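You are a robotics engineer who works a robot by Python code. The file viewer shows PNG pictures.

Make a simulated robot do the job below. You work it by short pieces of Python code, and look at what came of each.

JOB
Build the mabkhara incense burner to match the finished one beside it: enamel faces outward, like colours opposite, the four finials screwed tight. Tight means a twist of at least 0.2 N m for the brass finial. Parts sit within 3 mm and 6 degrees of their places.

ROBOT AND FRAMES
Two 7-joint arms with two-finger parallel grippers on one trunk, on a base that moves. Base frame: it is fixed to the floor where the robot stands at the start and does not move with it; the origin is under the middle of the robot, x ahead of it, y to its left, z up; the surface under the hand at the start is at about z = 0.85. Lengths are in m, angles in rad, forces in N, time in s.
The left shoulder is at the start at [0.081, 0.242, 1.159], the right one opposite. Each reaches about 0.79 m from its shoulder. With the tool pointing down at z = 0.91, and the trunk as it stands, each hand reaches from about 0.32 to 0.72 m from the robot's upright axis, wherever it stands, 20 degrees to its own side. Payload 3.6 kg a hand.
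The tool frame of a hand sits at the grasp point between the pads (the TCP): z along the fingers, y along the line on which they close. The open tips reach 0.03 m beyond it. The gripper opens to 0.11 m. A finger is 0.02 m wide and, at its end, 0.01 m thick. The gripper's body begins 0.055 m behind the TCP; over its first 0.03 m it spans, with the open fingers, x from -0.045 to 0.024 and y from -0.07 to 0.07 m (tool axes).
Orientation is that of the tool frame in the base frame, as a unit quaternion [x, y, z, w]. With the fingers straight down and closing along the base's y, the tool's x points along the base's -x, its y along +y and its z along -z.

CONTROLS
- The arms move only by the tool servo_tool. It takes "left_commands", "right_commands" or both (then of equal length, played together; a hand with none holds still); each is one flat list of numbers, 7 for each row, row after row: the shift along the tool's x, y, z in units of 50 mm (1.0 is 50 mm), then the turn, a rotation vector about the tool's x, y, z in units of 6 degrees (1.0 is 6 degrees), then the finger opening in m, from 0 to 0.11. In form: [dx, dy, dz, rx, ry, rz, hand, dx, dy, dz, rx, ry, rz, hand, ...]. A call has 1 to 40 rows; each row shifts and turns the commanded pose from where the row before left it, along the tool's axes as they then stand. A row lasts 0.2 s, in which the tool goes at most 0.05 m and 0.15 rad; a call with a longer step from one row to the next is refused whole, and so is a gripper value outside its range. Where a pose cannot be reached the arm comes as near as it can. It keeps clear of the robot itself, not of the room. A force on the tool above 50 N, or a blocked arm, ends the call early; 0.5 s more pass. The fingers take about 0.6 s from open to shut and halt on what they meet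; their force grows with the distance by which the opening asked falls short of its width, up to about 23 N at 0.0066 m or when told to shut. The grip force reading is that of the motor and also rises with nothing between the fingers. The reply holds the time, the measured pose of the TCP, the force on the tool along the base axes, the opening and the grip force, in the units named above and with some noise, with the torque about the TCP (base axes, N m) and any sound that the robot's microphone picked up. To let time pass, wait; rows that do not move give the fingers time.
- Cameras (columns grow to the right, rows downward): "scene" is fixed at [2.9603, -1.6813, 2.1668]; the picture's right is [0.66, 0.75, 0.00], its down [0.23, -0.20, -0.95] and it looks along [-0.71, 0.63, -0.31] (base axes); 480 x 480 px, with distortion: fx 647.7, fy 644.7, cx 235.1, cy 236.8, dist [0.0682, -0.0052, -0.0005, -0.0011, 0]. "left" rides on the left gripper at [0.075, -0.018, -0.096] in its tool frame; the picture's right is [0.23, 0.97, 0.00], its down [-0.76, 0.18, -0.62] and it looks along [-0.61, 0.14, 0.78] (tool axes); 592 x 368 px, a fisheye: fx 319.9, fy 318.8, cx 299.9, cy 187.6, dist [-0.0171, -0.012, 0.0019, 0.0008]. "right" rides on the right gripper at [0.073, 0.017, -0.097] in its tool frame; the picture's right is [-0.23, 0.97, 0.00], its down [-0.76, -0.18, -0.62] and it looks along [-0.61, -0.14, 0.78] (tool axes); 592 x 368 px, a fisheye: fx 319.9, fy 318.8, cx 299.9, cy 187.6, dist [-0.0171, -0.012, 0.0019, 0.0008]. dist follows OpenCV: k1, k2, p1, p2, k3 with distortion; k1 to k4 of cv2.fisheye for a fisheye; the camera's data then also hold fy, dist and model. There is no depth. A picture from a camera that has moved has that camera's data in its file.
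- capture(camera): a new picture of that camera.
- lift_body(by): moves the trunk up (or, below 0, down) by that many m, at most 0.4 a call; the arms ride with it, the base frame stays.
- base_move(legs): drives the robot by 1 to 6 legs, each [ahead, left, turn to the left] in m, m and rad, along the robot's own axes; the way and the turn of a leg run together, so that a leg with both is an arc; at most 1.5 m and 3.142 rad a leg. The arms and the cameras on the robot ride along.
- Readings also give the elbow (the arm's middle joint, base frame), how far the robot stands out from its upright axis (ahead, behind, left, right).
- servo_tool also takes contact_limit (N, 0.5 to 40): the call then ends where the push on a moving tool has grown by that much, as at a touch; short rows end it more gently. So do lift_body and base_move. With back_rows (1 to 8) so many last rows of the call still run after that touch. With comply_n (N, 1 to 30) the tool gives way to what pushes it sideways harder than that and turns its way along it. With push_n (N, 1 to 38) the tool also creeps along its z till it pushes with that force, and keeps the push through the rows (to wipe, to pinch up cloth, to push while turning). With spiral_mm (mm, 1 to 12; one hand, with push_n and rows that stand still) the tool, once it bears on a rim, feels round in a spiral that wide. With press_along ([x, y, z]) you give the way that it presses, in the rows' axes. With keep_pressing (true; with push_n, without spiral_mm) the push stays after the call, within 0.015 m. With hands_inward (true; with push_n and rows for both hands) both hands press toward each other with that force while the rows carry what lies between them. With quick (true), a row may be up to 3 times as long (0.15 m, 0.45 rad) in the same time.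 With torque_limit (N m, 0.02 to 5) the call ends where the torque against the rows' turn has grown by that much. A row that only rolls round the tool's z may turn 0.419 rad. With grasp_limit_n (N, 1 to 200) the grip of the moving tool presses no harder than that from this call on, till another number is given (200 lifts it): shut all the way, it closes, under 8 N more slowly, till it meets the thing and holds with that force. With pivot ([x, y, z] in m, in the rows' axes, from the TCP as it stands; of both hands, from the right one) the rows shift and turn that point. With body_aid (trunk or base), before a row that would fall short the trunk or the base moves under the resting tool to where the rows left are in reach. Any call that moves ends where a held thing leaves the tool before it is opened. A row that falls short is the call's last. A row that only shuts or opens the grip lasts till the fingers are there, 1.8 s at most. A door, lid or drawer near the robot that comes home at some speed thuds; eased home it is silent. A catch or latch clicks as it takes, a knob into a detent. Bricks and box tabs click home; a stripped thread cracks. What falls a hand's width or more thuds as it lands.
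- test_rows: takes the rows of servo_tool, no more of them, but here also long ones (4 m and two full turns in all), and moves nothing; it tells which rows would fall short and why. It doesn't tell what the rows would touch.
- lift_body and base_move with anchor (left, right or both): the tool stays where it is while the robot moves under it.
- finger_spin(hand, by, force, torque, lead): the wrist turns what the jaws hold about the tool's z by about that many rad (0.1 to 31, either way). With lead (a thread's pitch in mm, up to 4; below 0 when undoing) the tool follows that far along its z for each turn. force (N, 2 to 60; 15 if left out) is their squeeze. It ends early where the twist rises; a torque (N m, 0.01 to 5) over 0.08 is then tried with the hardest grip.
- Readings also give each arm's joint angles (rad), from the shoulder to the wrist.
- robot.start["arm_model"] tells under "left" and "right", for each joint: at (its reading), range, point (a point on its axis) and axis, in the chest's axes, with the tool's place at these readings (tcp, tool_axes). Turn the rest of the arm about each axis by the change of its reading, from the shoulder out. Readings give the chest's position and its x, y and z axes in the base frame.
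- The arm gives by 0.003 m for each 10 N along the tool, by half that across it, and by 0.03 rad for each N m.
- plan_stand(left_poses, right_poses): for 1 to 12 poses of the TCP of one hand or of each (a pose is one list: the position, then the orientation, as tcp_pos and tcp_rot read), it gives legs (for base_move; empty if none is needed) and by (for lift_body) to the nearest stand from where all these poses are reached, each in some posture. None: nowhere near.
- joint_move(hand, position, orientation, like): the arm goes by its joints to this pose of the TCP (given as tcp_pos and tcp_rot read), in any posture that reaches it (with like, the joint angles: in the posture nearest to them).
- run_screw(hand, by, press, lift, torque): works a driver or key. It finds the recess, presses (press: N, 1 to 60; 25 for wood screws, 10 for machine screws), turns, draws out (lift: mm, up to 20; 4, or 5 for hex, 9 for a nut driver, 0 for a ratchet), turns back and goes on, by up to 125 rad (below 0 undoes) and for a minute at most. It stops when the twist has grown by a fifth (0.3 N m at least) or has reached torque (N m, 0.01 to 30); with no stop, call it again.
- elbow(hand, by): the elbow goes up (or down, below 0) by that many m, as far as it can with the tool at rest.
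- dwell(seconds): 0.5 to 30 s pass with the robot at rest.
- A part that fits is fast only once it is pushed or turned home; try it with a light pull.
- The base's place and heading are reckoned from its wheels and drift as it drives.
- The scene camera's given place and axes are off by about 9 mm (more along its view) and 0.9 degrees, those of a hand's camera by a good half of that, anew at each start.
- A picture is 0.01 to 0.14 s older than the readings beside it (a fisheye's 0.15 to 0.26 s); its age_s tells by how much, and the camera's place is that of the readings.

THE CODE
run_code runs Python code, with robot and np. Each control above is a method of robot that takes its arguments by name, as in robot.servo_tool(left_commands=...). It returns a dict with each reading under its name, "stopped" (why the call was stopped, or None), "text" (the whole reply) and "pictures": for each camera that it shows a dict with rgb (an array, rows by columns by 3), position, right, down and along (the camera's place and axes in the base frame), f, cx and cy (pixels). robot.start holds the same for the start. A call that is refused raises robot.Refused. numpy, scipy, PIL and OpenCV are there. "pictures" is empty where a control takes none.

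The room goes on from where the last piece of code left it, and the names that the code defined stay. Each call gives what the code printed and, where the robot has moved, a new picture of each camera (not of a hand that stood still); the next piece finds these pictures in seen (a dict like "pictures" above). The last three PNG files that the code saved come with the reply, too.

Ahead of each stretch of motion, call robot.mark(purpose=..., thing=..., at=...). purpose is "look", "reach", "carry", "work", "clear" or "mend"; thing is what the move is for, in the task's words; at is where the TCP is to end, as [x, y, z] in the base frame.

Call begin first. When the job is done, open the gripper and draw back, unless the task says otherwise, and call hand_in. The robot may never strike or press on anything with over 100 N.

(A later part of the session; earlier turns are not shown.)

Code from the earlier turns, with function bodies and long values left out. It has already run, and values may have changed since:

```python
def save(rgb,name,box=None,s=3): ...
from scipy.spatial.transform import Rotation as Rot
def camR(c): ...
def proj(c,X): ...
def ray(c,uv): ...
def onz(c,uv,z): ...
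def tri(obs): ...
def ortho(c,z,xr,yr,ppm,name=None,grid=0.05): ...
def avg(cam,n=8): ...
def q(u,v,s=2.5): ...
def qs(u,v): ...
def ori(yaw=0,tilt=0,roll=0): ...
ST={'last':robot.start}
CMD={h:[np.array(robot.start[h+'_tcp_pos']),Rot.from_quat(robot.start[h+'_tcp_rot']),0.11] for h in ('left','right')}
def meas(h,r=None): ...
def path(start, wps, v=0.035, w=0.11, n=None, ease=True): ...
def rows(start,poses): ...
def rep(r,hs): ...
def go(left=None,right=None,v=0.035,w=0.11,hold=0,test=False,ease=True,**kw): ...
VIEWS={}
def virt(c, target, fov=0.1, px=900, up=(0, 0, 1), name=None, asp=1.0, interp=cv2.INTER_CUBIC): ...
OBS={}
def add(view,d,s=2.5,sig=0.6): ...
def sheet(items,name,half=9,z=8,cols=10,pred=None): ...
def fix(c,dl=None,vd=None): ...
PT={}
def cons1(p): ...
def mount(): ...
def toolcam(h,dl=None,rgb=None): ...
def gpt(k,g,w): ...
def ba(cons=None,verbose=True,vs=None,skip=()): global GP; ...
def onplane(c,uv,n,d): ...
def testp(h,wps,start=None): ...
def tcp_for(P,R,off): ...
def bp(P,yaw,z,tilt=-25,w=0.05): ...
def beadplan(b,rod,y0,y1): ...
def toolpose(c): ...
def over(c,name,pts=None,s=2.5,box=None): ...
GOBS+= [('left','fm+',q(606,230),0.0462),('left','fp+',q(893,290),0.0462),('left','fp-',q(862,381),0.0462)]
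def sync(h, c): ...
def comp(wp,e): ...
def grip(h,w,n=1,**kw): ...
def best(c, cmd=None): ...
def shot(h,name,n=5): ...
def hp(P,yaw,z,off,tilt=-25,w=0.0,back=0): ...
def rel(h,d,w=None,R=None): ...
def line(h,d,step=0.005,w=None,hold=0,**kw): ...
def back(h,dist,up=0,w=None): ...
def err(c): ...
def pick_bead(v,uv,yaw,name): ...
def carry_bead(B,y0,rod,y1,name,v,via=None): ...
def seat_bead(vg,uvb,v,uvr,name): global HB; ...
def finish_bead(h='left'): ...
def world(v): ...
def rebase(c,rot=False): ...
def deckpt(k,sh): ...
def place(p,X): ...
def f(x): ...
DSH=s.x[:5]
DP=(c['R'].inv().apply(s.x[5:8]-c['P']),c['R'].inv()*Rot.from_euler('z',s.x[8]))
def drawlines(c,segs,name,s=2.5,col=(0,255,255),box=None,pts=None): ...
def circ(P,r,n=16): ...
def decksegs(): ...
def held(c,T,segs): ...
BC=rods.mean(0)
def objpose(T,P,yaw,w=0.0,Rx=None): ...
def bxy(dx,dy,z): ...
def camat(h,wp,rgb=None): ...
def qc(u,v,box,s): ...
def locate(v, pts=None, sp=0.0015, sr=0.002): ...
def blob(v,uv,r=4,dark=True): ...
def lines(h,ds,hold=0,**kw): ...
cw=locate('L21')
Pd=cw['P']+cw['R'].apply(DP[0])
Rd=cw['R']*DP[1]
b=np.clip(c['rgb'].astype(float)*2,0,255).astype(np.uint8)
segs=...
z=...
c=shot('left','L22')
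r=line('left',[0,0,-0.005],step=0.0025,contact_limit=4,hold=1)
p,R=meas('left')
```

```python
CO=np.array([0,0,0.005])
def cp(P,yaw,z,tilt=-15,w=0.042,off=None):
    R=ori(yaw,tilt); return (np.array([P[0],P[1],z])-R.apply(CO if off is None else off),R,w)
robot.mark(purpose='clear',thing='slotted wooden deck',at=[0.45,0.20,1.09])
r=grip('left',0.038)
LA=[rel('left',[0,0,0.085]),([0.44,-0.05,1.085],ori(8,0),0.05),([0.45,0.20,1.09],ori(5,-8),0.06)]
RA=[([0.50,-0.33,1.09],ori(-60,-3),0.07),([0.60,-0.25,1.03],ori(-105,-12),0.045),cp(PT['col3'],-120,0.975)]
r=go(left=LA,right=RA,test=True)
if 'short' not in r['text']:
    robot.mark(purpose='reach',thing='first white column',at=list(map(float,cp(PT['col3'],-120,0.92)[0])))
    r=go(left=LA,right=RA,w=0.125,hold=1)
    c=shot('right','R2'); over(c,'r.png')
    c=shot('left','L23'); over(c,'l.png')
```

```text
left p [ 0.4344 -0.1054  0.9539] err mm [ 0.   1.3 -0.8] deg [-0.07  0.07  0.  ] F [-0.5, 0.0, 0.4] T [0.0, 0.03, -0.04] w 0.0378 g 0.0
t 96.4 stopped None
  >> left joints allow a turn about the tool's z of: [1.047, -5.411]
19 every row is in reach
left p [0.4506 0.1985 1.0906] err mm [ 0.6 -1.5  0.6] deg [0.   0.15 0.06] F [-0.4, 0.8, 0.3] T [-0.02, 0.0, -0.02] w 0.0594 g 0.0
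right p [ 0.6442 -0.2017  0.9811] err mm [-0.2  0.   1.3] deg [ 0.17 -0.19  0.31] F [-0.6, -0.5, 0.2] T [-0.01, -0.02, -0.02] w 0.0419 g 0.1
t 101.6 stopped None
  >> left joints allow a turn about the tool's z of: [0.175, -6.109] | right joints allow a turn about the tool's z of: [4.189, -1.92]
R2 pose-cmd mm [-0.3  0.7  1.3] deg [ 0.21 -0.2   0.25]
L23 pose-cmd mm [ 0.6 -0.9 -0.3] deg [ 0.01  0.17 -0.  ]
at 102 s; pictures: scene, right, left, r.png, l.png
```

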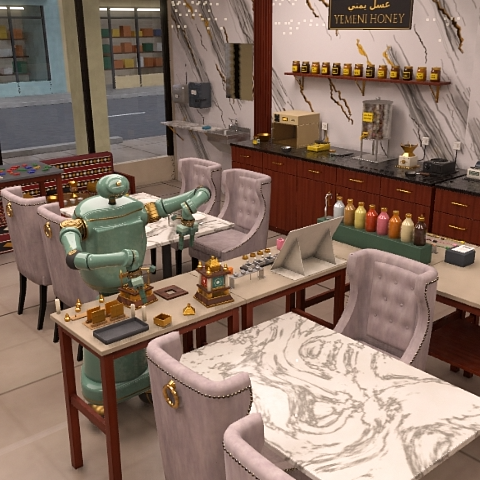

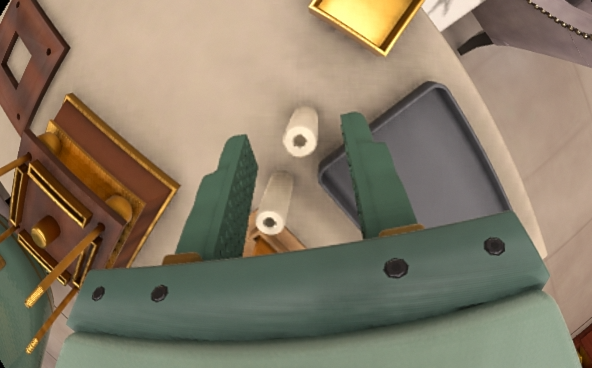

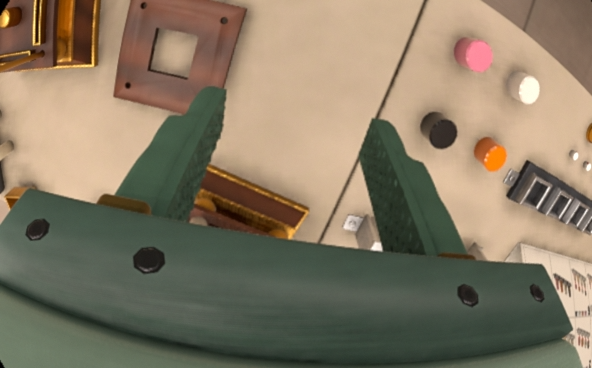

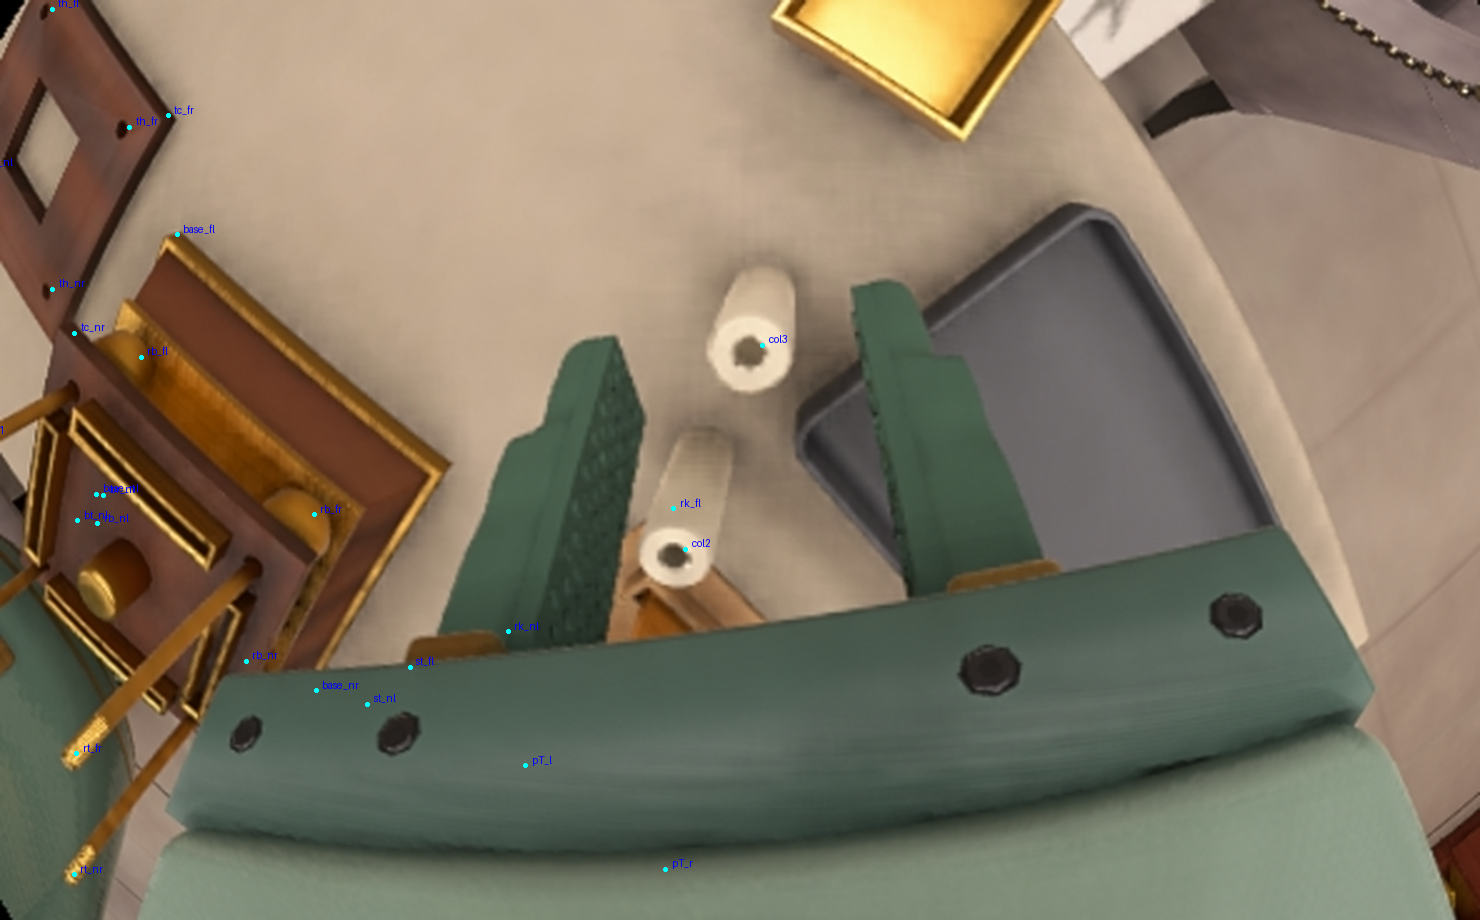

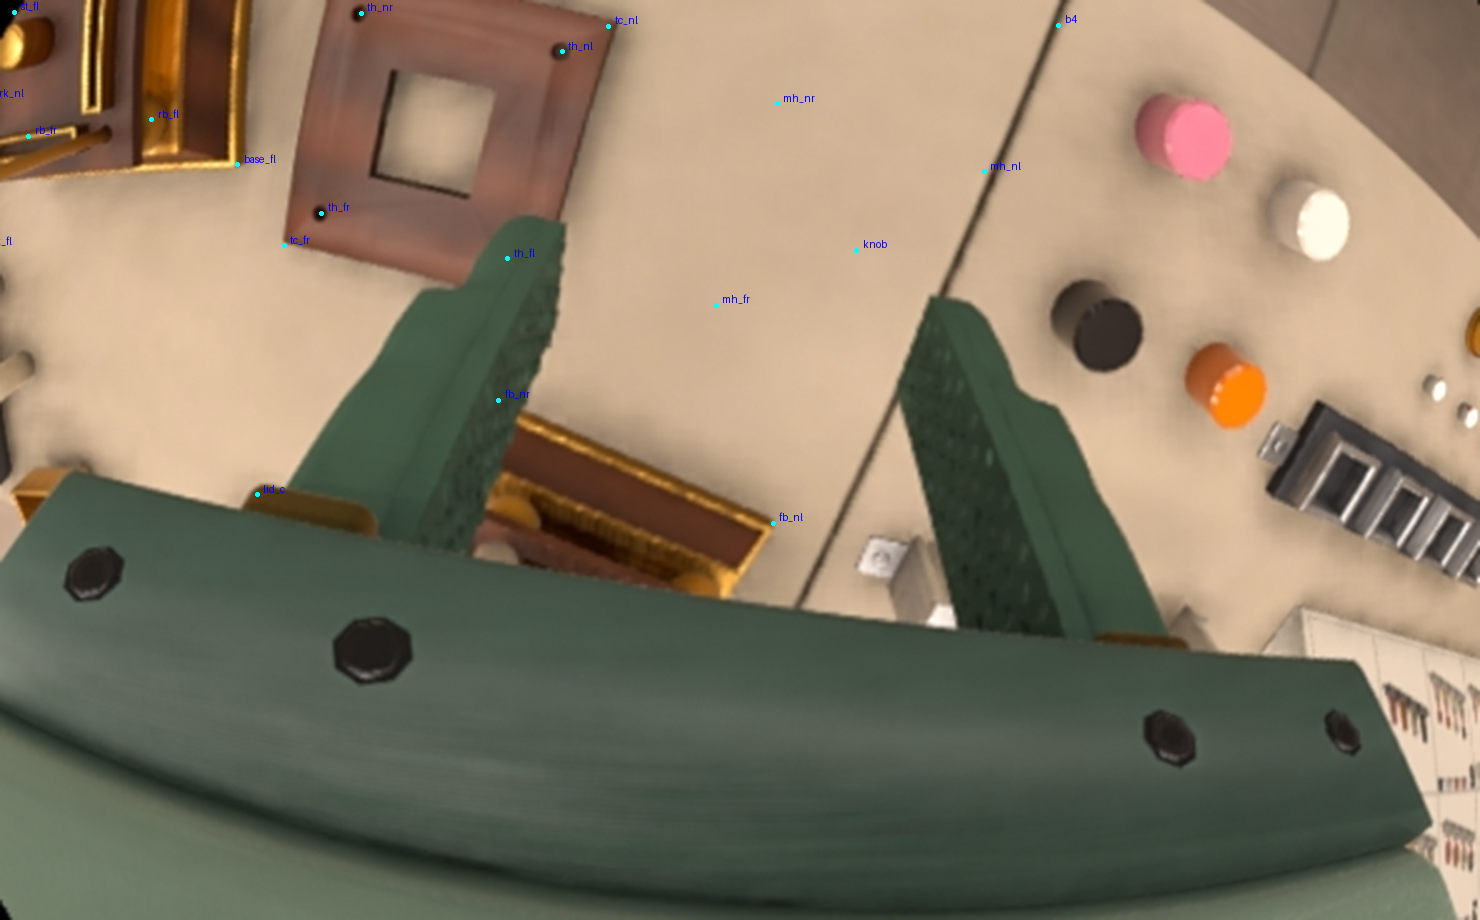

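```python
add('R2',dict(col3=(749,353),col2=(675,556),th_fr=(122,129),th_nr=(47,291),th_fl=(45,12),rt_fr=(70,762),rt_nr=(71,877),base_fl=(168,237)))
add('L23',dict(th_nr=(358,13),th_nl=(559,51),th_fr=(320,213)))
GOBS+= [('right','fm+',q(614,337),0.0419),('right','fm-',q(645,414),0.0419),('right','fp+',q(852,288),0.0419)]
OBS.pop(('L20','rt_nl'))
import time; t0=time.time()
keys,sd=ba(cons1,vs=(0.001,0.0015),skip=('L20','L21')); print(time.time()-t0)
for k in ('col2','col3','rt_nr','rt_nl','rt_fl','rt_fr'): print(k,PT[k])
```

```text
left mm [ 2.31  9.27 15.38] +- [0.18 0.62 0.96] deg [-0.2  -0.19  0.68] +- [0.06 0.06 0.06] [ 0.0597 -0.0121 -0.0895]
right mm [ 0.88  1.42 -2.2 ] +- [0.29 0.65 1.  ] deg [ 0.2   0.08 -0.44] +- [0.11 0.1  0.08] [ 0.0729  0.0183 -0.0996]
grip [ 0.0234 -0.0647  0.0253  0.0461  0.0094  0.0294  0.001   0.0002 -0.0002] res 0.36 0.9
L0 rms 0.35 {} (array([-0.1, -0. ,  1.7]), array([-0.  , -0.02, -0.05]))
L1 rms 0.27 {} (array([-1.1, -0.5,  0.3]), array([-0.04,  0.03, -0.04]))
L10 rms 0.25 {} (array([ 0.8, -0.2, -0.2]), array([-0.04, -0.04, -0.02]))
L11 rms 0.16 {} (array([0.4, 0.6, 0.7]), array([-0.  , -0.02,  0.04]))
L13 rms 0.19 {} (array([-0.3, -0.3, -0.5]), array([-0.  ,  0.01, -0.01]))
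L14 rms 0.23 {} (array([-0.9,  0.1,  0.6]), array([-0.  ,  0.01, -0.01]))
L16 rms 0.18 {} (array([-0.5, -1.3, -0.3]), array([-0.02,  0.01,  0.  ]))
L17 rms 0.4 {} (array([-0.1, -2. ,  2. ]), array([-0.08, -0.02,  0.08]))
L19 rms 0.19 {} (array([-0. ,  0.4, -0.4]), array([0.16, 0.03, 0.03]))
L2 rms 0.42 {'b4': (-0.5, 1.1)} (array([ 0.1,  0.7, -0.1]), array([ 0.01, -0.04, -0.04]))
L23 rms 0.12 {} (array([ 0. ,  0.5, -0.2]), array([ 0.02, -0.  , -0.  ]))
L3 rms 0.33 {} (array([-0.2, -0.3, -0.6]), array([ 0.  , -0.01, -0.01]))
L4 rms 0.43 {} (array([ 0.2,  0.3, -0.5]), array([0.01, 0.  , 0.01]))
L5 rms 0.28 {} (array([ 0.6,  0.5, -1.1]), array([ 0.01, -0.02,  0.02]))
L8 rms 0.11 {} (array([ 0.3, -0. ,  0.2]), array([-0.  , -0.01, -0.  ]))
R0 rms 0.43 {'rt_nr': (0.6, 1.3)} (array([0.7, 0.6, 0.6]), array([-0.08,  0.03,  0.11]))
R1 rms 0.33 {} (array([-1.5,  0.2, -0. ]), array([ 0.03,  0.04, -0.06]))
R2 rms 0.31 {} (array([ 0.9, -0.3, -1.5]), array([-0.09, -0.02,  0.  ]))
13.17938756942749
col2 [ 0.594  -0.2269  0.9216]
col3 [ 0.6435 -0.1999  0.922 ]
rt_nr [ 0.3962 -0.1591  1.018 ]
rt_nl [ 0.3829 -0.068   1.0183]
rt_fl [ 0.4745 -0.0549  1.0183]
rt_fr [ 0.4877 -0.146   1.0184]
at 102 s; pictures: none, as the robot has not moved
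```

```python
CZ=0.9215; CL=0.072
def colsegs(): 
    return [circ([0,0,0],0.010),circ([0,0,0],0.004),circ([0,0,-CL],0.010)]
def pick_col(cw,P,yaw,name,v):
    rebase(cw,True)
    robot.mark(purpose='reach',thing=name,at=list(map(float,cp(P,yaw,CZ)[0])))
    r=go(right=[cp(P,yaw,CZ,w=0.036)],v=0.025)
    r=grip('right',0.0)
    c=shot('right',v); return c
def stand(rod,yaw,d=0.020,z=1.018+CL+0.014):
    T=PT['rt_'+rod]; return np.array([T[0]+d*np.cos(np.radians(yaw)),T[1]+d*np.sin(np.radians(yaw)),z])
c=pick_col(world('R2'),PT['col3'],-120,'first white column','R3')
CT=(CO,ori(-120,-15).inv())
drawlines(fix(c),held(c,CT,colsegs()),'l.png')
wps=[rel('right',[0,0.003,0.06]),cp([0.58,-0.15],-120,1.09,w=0),cp(stand('fl',-120),-120,1.104,w=0)]
r=go(right=wps,test=True)
if 'short' not in r['text'] and 0.016<ST['last']['right_gripper_width']<0.023:
    robot.mark(purpose='carry',thing='first white column onto the far left rod',at=list(map(float,cp(PT['rt_fl'],-120,0.995)[0])))
    r=go(right=wps,hold=1)
    c=shot('right','R4'); drawlines(fix(c),held(c,CT,colsegs()),'r.png',pts={k:PT[k] for k in PT if k[:2] in('rt','th','co','rk','st')})
```

```text
right p [ 0.6418 -0.2007  0.9282] err mm [-1.   0.3  1.9] deg [-0.02 -0.   -0.1 ] F [-0.3, -0.4, 0.1] T [-0.02, 0.0, -0.02] w 0.0362 g 0.1
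t 103.1 stopped None
  >> right joints allow a turn about the tool's z of: [4.189, -2.094]
right p [ 0.642  -0.2021  0.9283] err mm [-0.8 -1.1  2. ] deg [-0.02 -0.   -0.1 ] F [-0.1, 0.2, -0.3] T [-0.03, -0.01, 0.02] w 0.0186 g 23.3
t 103.7 stopped None
  >> right joints allow a turn about the tool's z of: [4.189, -2.094]
R3 pose-cmd mm [-0.3 -0.2  1. ] deg [ 0.01 -0.01 -0.12]
11 every row is in reach
right p [ 0.4655 -0.0746  1.11  ] err mm [ 1.6 -1.3  1.2] deg [-0.02 -0.   -0.1 ] F [0.9, 0.2, -0.1] T [0.01, -0.01, 0.01] w 0.0182 g 22.5
t 106.4 stopped None
  >> right joints allow a turn about the tool's z of: [3.84, -2.618]
R4 pose-cmd mm [ 2.  -0.7  1.8] deg [-0.05 -0.03 -0.12]
at 106 s; pictures: scene, right, l.png, r.png
```

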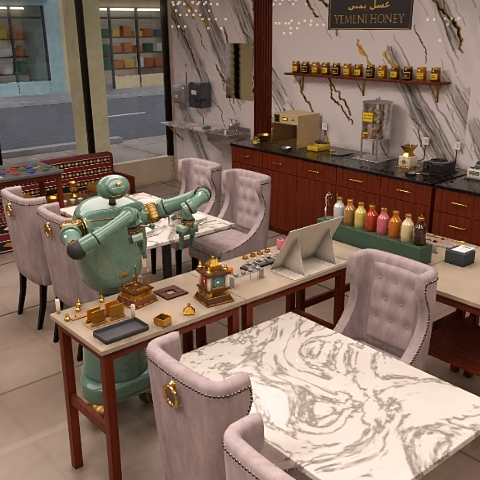

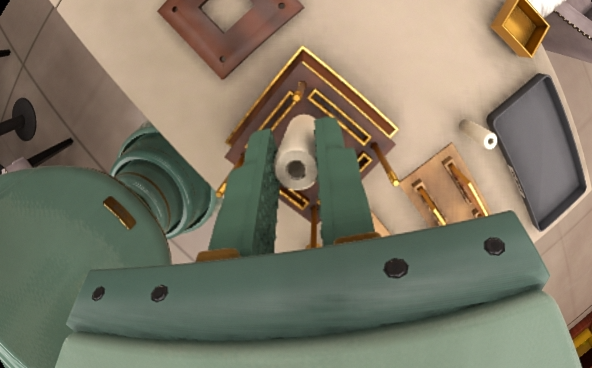

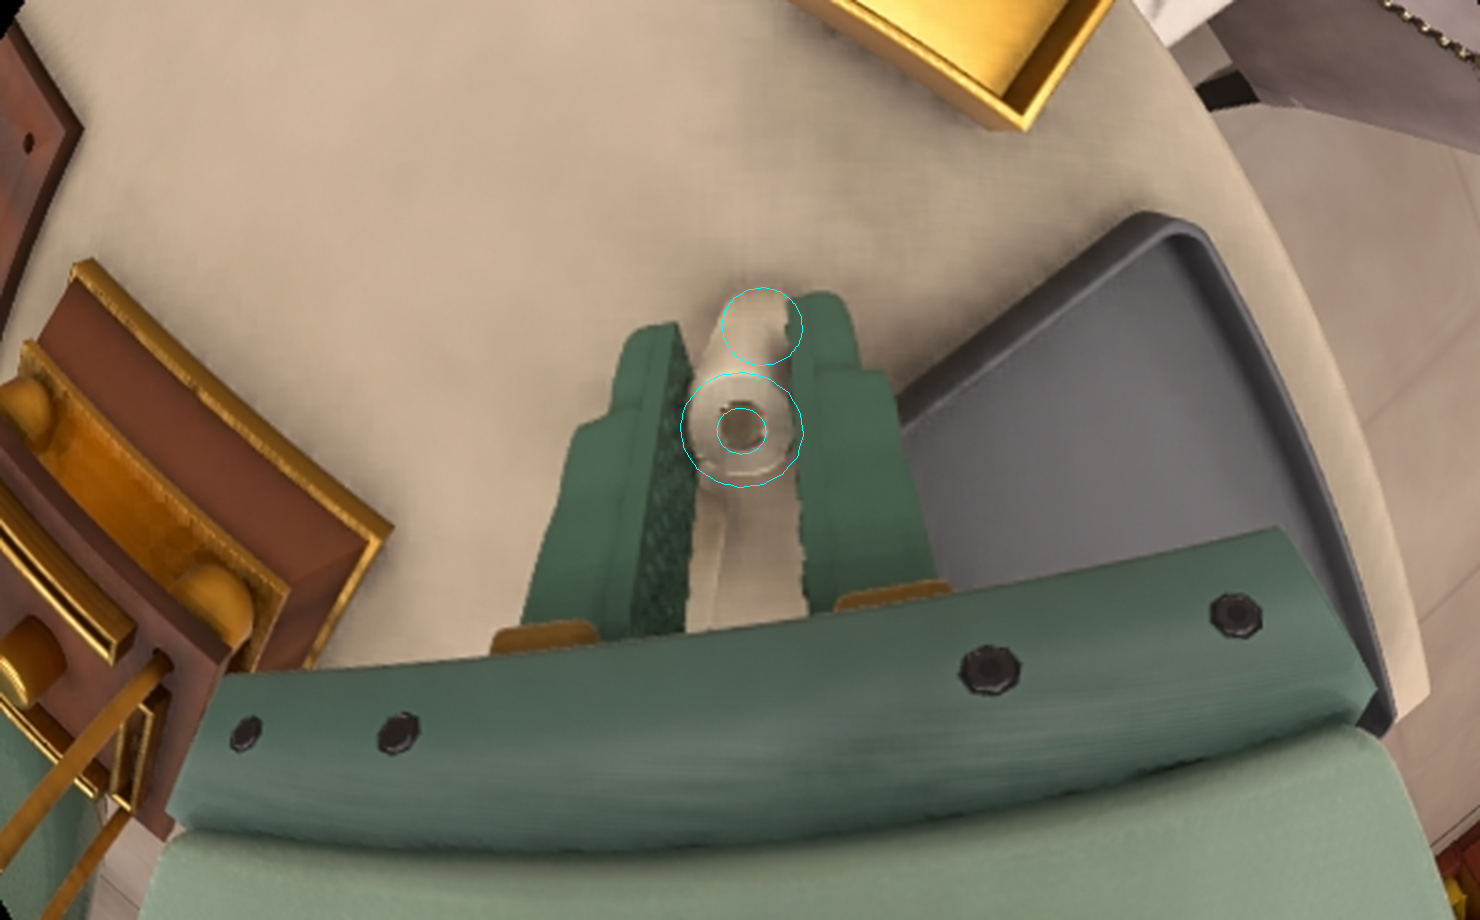

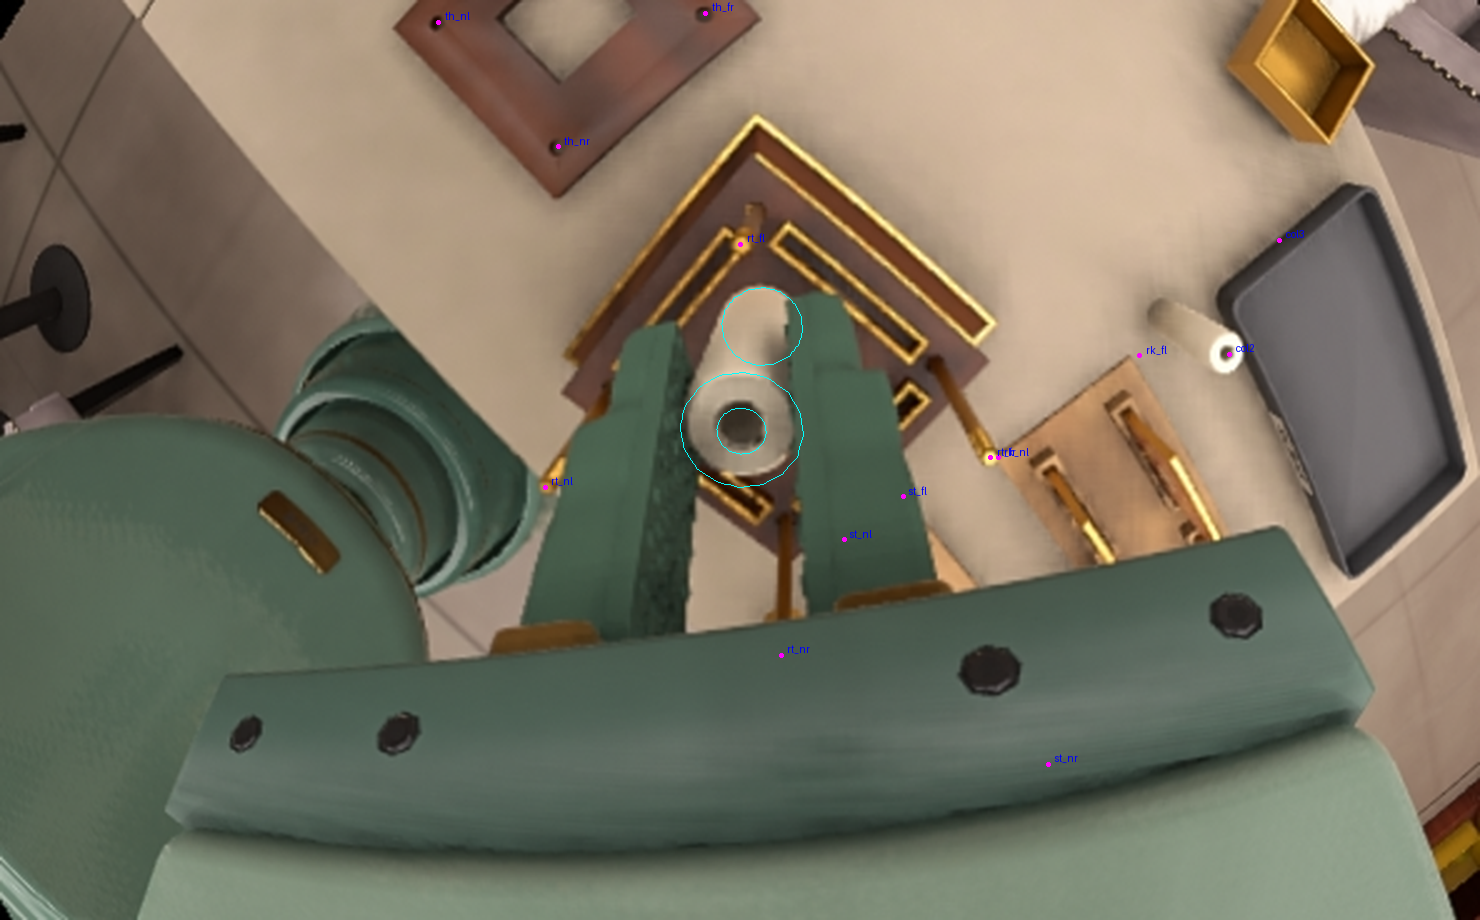

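```python
CR=0.0093
def colsegs(): 
    return [circ([0,0,0],CR,24),circ([0,0,0],0.004),circ([0,0,-CL],CR,24)]
def coltop(vg,uv):
    c=VIEWS[vg]; P=onz(fix(c),q(*uv),CZ); return (c['R'].inv().apply(P-c['P']),c['R'].inv())
CT=coltop('R3',(741.5,424)); print(CT[0])
c=VIEWS['R4']
drawlines(fix(c),held(c,CT,colsegs())+[circ(PT['rt_fl'],0.0028)],'r.png',s=8,box=(260*8,75*8,340*8,200*8))
```

```text
[0.0006 0.0001 0.0062]
at 106 s; pictures: r.png
```

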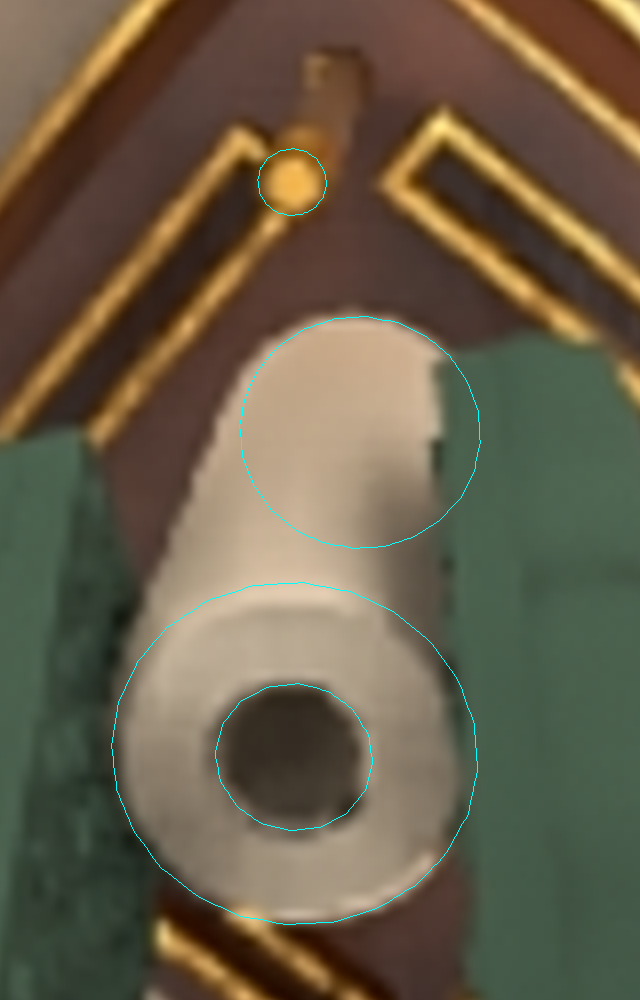

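```python
def colpos(T=None,r=None):
    T=T or CT; p,R=meas('right',r); return p+R.apply(T[0]+T[1].apply([0,0,-CL]))
def seat_col(v,uvr,name,dx=(0,0)):
    c=VIEWS[v]; Bn=c['P']+c['R'].apply(CT[0]+CT[1].apply([0,0,-CL])); T=onz(fix(c),q(*uvr),1.018); d=T-Bn+[dx[0],dx[1],0]; print('rod',T,'d',d)
    robot.mark(purpose='carry',thing=name,at=list(map(float,c['P']+[d[0],d[1],0.923-Bn[2]])))
    r=go(right=[rel('right',[d[0],d[1],1.025-Bn[2]])],v=0.012)
    r=line('right',[0,0,0.921-1.025],step=0.006,contact_limit=6,comply_n=2)
    z=colpos()[2]; print('col bottom z',z); return z
def finish_col():
    z=colpos()[2]
    r=line('right',[0,0,0.921-z],step=0.006,contact_limit=6,comply_n=2)
    z=colpos()[2]; print('col bottom z',z); return z
add('R4',dict(rt_fl=(741,245),rt_fr=(990,458),th_nr=(556,147),th_nl=(436,22),th_fr=(703,14),col2=(1226,353),base_fl=(757,114)))
z=seat_col('R4',(741,245),'first white column onto the far left rod')
c=shot('right','R5'); drawlines(fix(c),held(c,CT,colsegs()),'r.png',pts={k:PT[k] for k in PT if k[:2] in('rt','th','co','rk','st')})
```

```text
rod [ 0.4743 -0.0551  1.018 ] d [ 0.0072  0.0171 -0.0147]
right p [ 0.4717 -0.0567  1.1026] err mm [ 0.6 -0.5  1.5] deg [-0.02 -0.   -0.1 ] F [0.3, 0.1, -0.8] T [-0.01, -0.02, 0.02] w 0.0182 g 23.8
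t 107.4 stopped None
  >> right joints allow a turn about the tool's z of: [3.665, -2.793]
right p [ 0.4736 -0.0566  1.0009] err mm [ 2.5 -0.4  3.8] deg [-0.15 -0.47 -0.16] F [1.0, -0.4, 1.6] T [0.02, 0.01, -0.01] w 0.0182 g 23.1
t 112.3 stopped stopped in row 18 (right hand): the force on the tool changed by as much as was asked; the commanded pose now lies on the row's line, as far along as the tool got
  >> right joints allow a turn about the tool's z of: [3.665, -2.967] | stopped in row 18 (right hand): the force on the tool changed by as much as was asked; the commanded pose now lies on the row's line, as far along as the tool got
col bottom z 0.9230463475605607
R5 pose-cmd mm [0.3 0.3 0.2] deg [-0.1  -0.48 -0.1 ]
at 112 s; pictures: scene, right, r.png
```

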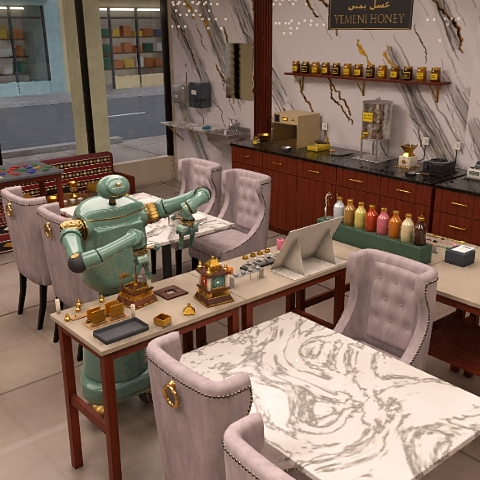

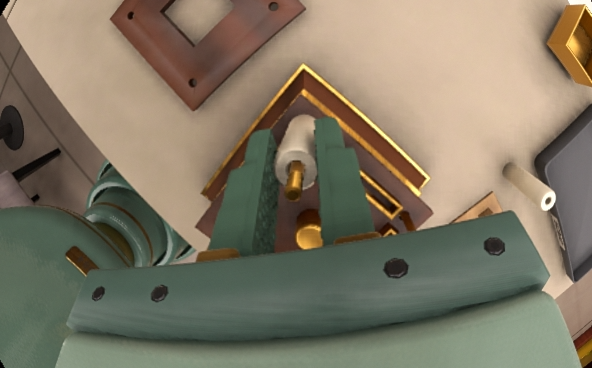

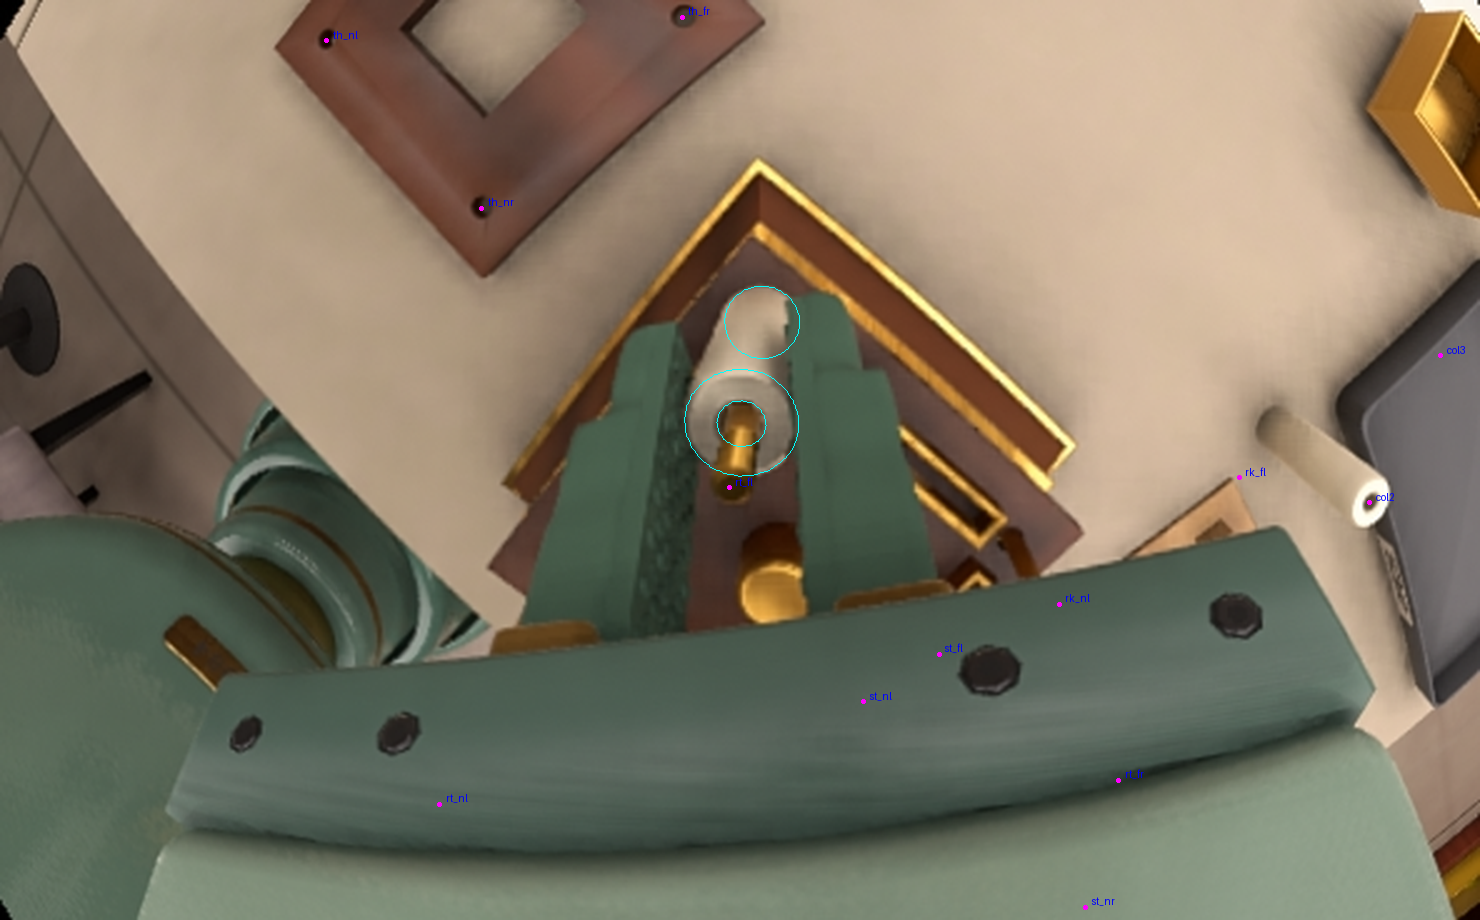

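```python
rebase(VIEWS['R5']); CMD['right'][1]=Rot.concatenate([CMD['right'][1],VIEWS['R5']['R']]).mean()
robot.mark(purpose='clear',thing='first white column',at=list(map(float,CMD['right'][0]+[0,0,0.07])))
r=grip('right',0.036)
wps=[rel('right',[0,0,0.06]),cp([0.53,-0.12],-120,1.06,w=0.04),cp([0.58,-0.20],-120,1.03,w=0.04),cp(PT['col2'],-120,0.972,w=0.04)]
r=go(right=wps,test=True)
if 'short' not in r['text']:
    robot.mark(purpose='reach',thing='second white column',at=list(map(float,cp(PT['col2'],-120,CZ)[0])))
    r=go(right=wps,hold=1)
    c=shot('right','R6'); over(c,'r.png')
```

```text
right p [ 0.4733 -0.0566  1.0005] err mm [-0.6 -0.3 -0.6] deg [-0.1  -0.23 -0.11] F [-0.4, -0.8, 0.1] T [-0.01, -0.02, -0.01] w 0.0363 g 0.0
t 112.9 stopped None
  >> right joints allow a turn about the tool's z of: [3.665, -2.967]
10 every row is in reach
right p [ 0.5905 -0.2281  0.9758] err mm [-2.9 -0.1 -1. ] deg [ 0.13 -0.06  0.06] F [0.6, -0.2, 0.4] T [0.01, 0.03, 0.01] w 0.0403 g 0.1
t 115.3 stopped None
  >> right joints allow a turn about the tool's z of: [4.189, -2.094]
R6 pose-cmd mm [-2.4  0.8 -1. ] deg [ 0.14 -0.03 -0.02]
at 115 s; pictures: scene, right, r.png
```

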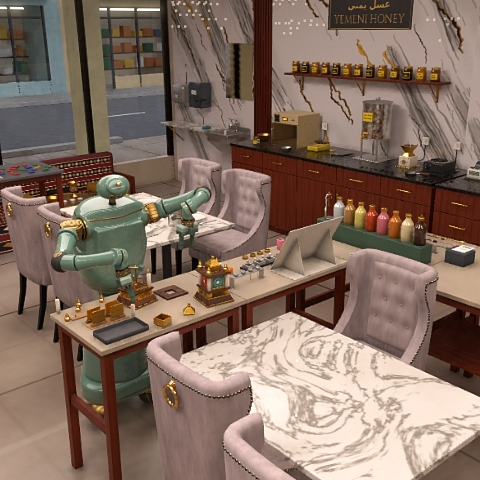

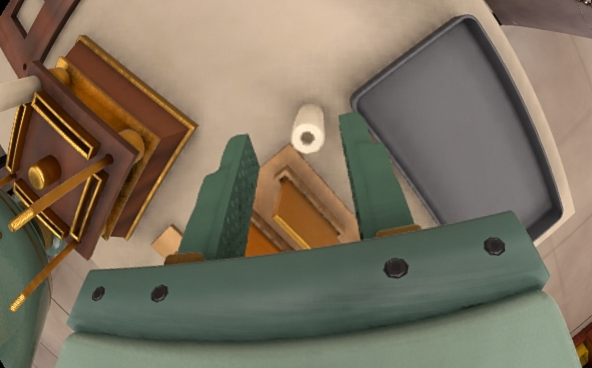

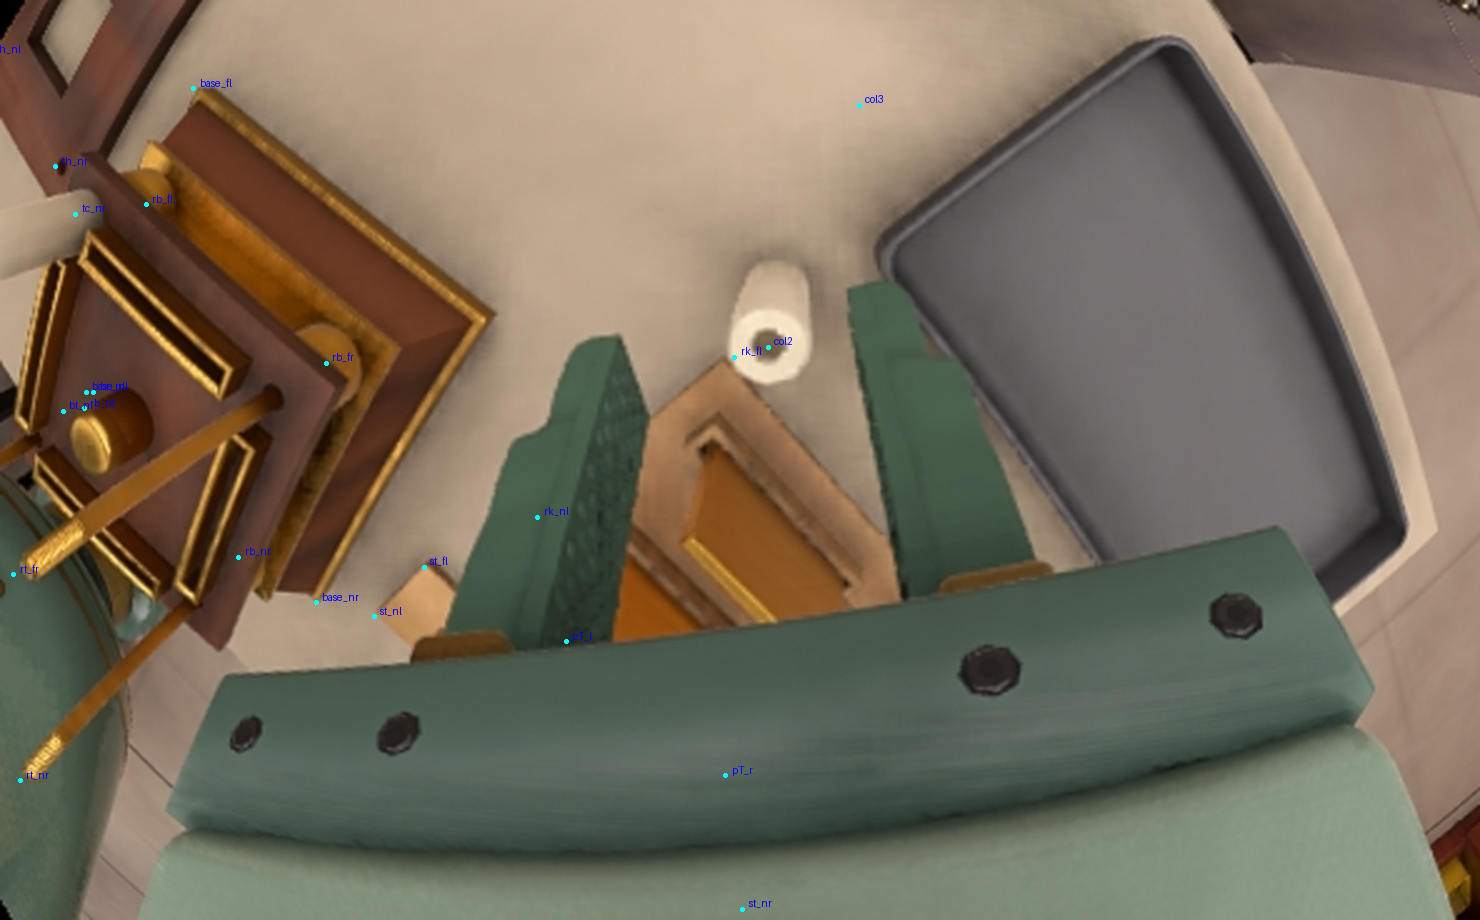

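```python
CR=0.0098
c=VIEWS['R6']; P=onz(fix(c),q(768,346),CZ); print(P)
c=pick_col(c,P,-120,'second white column','R7')
wps=[rel('right',[0,0.003,0.06]),cp([0.555,-0.19],-120,1.10,w=0),cp([0.47,-0.14],-120,1.11,w=0),cp(stand('nl',-120),-120,1.104,w=0)]
r=go(right=wps,test=True)
if 'short' not in r['text'] and 0.016<ST['last']['right_gripper_width']<0.023:
    robot.mark(purpose='carry',thing='second white column onto the near left rod',at=list(map(float,cp(PT['rt_nl'],-120,0.995)[0])))
    r=go(right=wps,hold=1)
    c=shot('right','R8'); drawlines(fix(c),held(c,CT,colsegs()),'l.png',pts={k:PT[k] for k in PT if k[:2] in('rt','th','co','rk','st')})
    drawlines(fix(c),held(c,CT,colsegs())+[circ(PT['rt_nl'],0.0028)],'r.png',s=8,box=(260*8,75*8,340*8,200*8))
```

```text
[ 0.5942 -0.2267  0.9215]
right p [ 0.5969 -0.2287  0.9264] err mm [ 3.4 -0.9  0.1] deg [0.07 0.04 0.07] F [0.1, -0.3, -1.6] T [-0.01, 0.01, 0.01] w 0.0361 g 0.1
t 116.3 stopped None
  >> right joints allow a turn about the tool's z of: [4.189, -2.094]
right p [ 0.5957 -0.2287  0.9262] err mm [ 2.2 -0.9 -0.1] deg [0.   0.13 0.18] F [0.2, 0.3, 0.6] T [0.02, 0.04, 0.01] w 0.0182 g 23.1
t 116.9 stopped None
  >> right joints allow a turn about the tool's z of: [4.189, -2.094]
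R7 pose-cmd mm [ 1.6 -0.1 -0. ] deg [0.09 0.1  0.07]
13 every row is in reach
right p [ 0.3727 -0.0856  1.1096] err mm [0.4 0.8 0.8] deg [0.07 0.04 0.07] F [0.2, -0.3, -0.7] T [0.0, 0.0, 0.03] w 0.0182 g 22.8
t 120.0 stopped None
  >> right joints allow a turn about the tool's z of: [3.665, -2.967]
R8 pose-cmd mm [1.1 1.3 0.6] deg [ 0.05 -0.01  0.06]
at 120 s; pictures: scene, right, l.png, r.png
```

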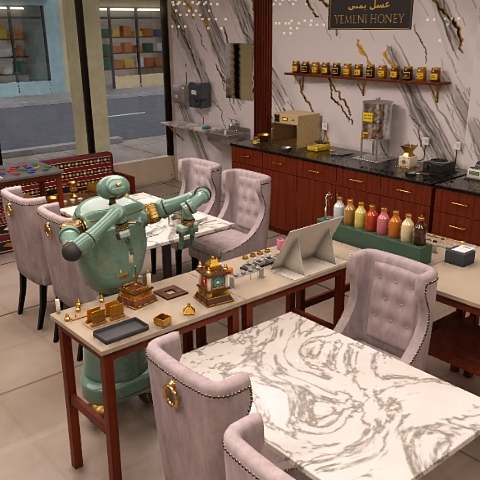

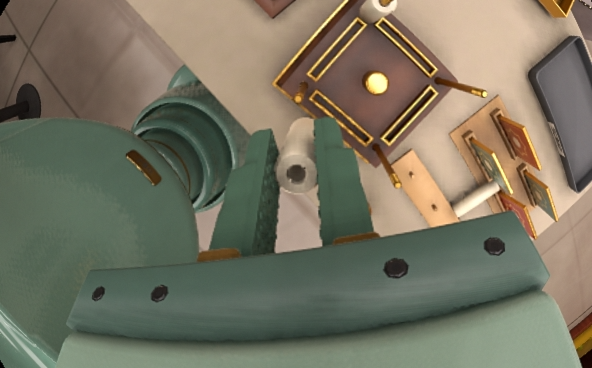

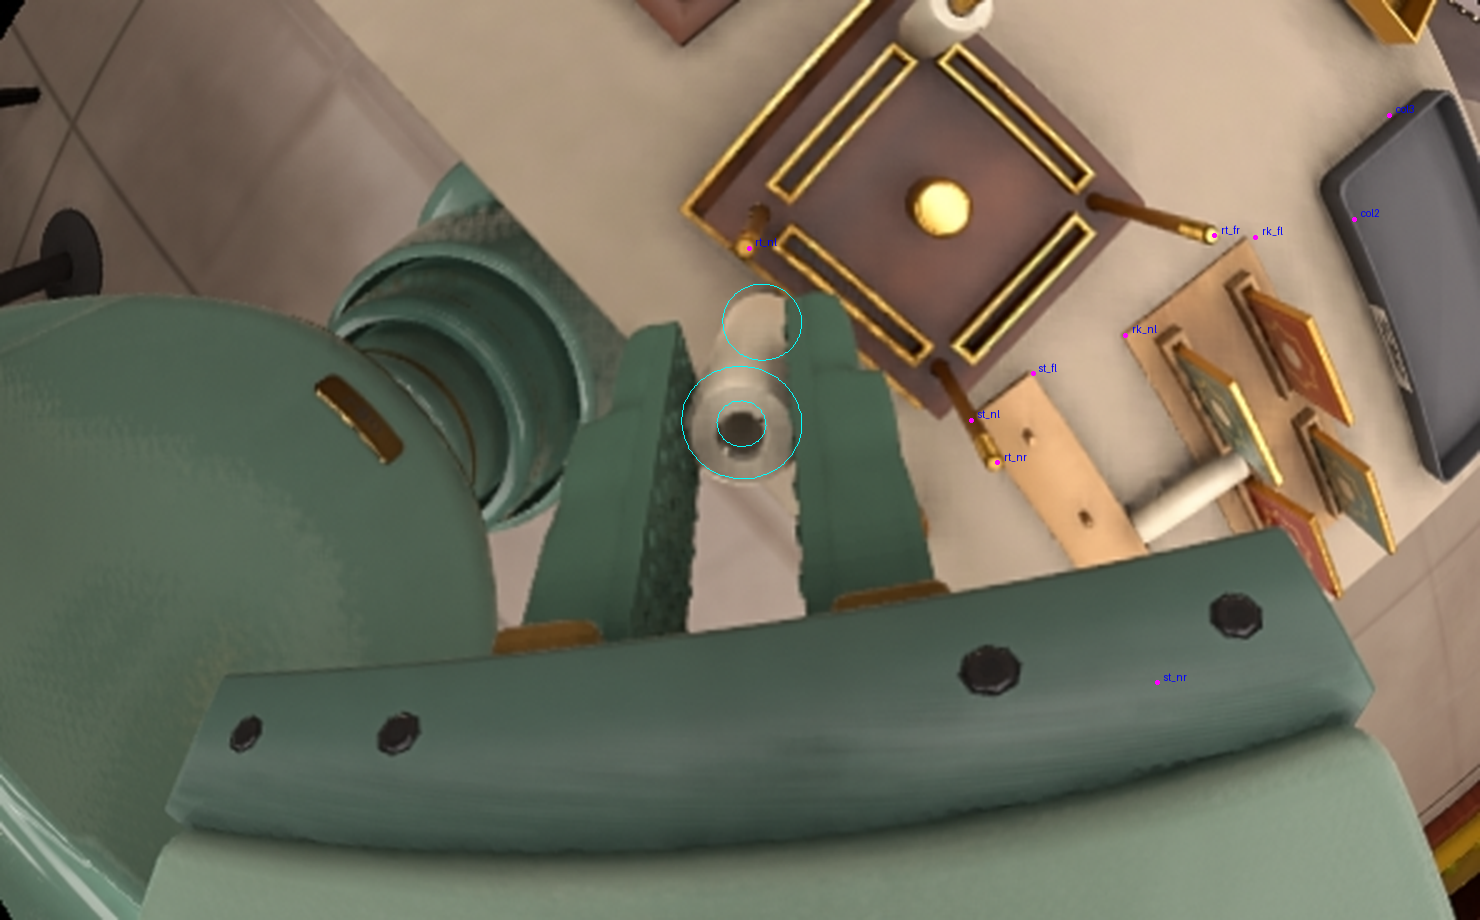

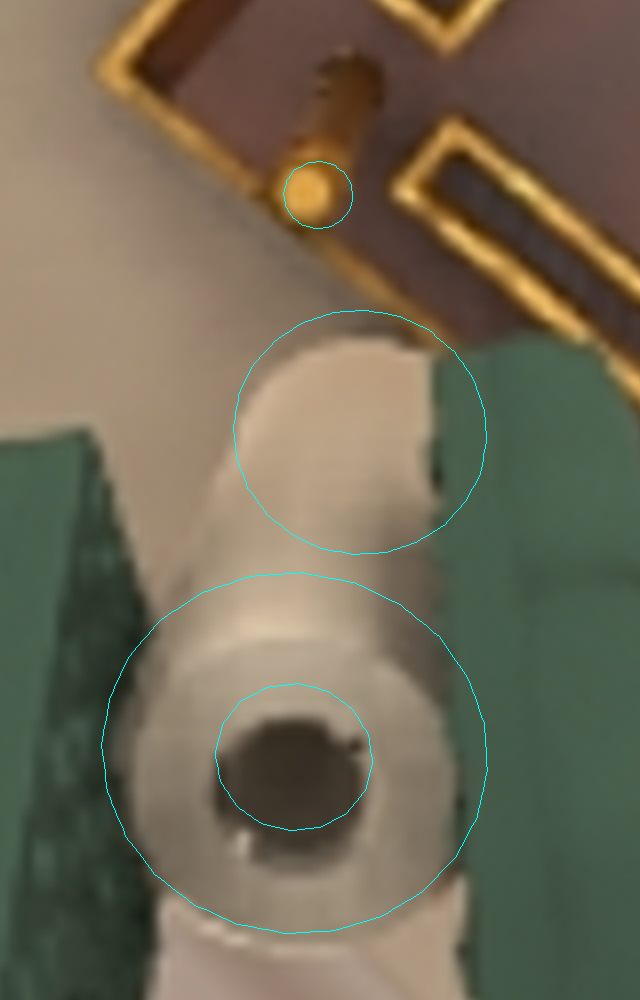

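```python
CT=coltop('R7',(741.2,434.7)); print(CT[0])
z=seat_col('R8',(745.3,247.2),'second white column onto the near left rod')
if 0.926<z<1.010: z=finish_col()
PT['col1']=np.array([0.301,-0.4547,CZ])
if z<0.926:
    robot.mark(purpose='clear',thing='second white column',at=list(map(float,CMD['right'][0]+[0,0,0.07])))
    r=grip('right',0.036)
    wps=[rel('right',[0,0,0.06]),cp([0.37,-0.20],-108,1.065,w=0.04),cp([0.32,-0.40],-90,1.02,w=0.04),cp(PT['col1'],-85,0.972,w=0.04)]
    r=go(right=wps,test=True)
    if 'short' not in r['text']:
        robot.mark(purpose='reach',thing='third white column',at=list(map(float,cp(PT['col1'],-85,CZ)[0])))
        r=go(right=wps,hold=1)
        c=shot('right','R9'); over(c,'r.png')
```

```text
[-0.0005 -0.0002  0.0048]
rod [ 0.3823 -0.0671  1.018 ] d [ 0.0086  0.0173 -0.0146]
right p [ 0.3833 -0.0701  1.1006] err mm [ 2.4 -1.  -0.6] deg [0.   0.13 0.18] F [0.7, -0.5, -0.1] T [0.01, 0.01, 0.0] w 0.0182 g 23.0
t 121.0 stopped None
  >> right joints allow a turn about the tool's z of: [3.665, -2.967]
right p [ 0.3842 -0.07    1.0008] err mm [ 3.3 -0.9  3.6] deg [ 0.5  -0.24  0.07] F [1.5, 2.4, -0.3] T [-0.03, -0.02, 0.03] w 0.0182 g 22.9
t 125.8 stopped stopped in row 18 (right hand): the force on the tool changed by as much as was asked; the commanded pose now lies on the row's line, as far along as the tool got
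  >> right joints allow a turn about the tool's z of: [3.491, -3.142] | stopped in row 18 (right hand): the force on the tool changed by as much as was asked; the commanded pose now lies on the row's line, as far along as the tool got
col bottom z 0.9240005178807201
right p [ 0.3838 -0.0703  1.0006] err mm [-0.4 -0.3 -0.2] deg [ 0.5  -0.24  0.07] F [-0.6, 0.3, -0.3] T [-0.02, 0.02, 0.01] w 0.0355 g 0.1
t 126.4 stopped None
  >> right joints allow a turn about the tool's z of: [3.491, -3.142]
15 every row is in reach
right p [ 0.2982 -0.4557  0.9734] err mm [-2.9  0.3 -3.4] deg [ 0.54 -0.07  0.06] F [0.1, -1.4, -1.5] T [0.01, -0.01, -0.01] w 0.0397 g 0.0
t 129.8 stopped None
  >> right joints allow a turn about the tool's z of: [4.887, -1.047]
R9 pose-cmd mm [-2.4  0.5 -3.3] deg [ 0.57 -0.04 -0.01]
at 130 s; pictures: scene, right, r.png
```

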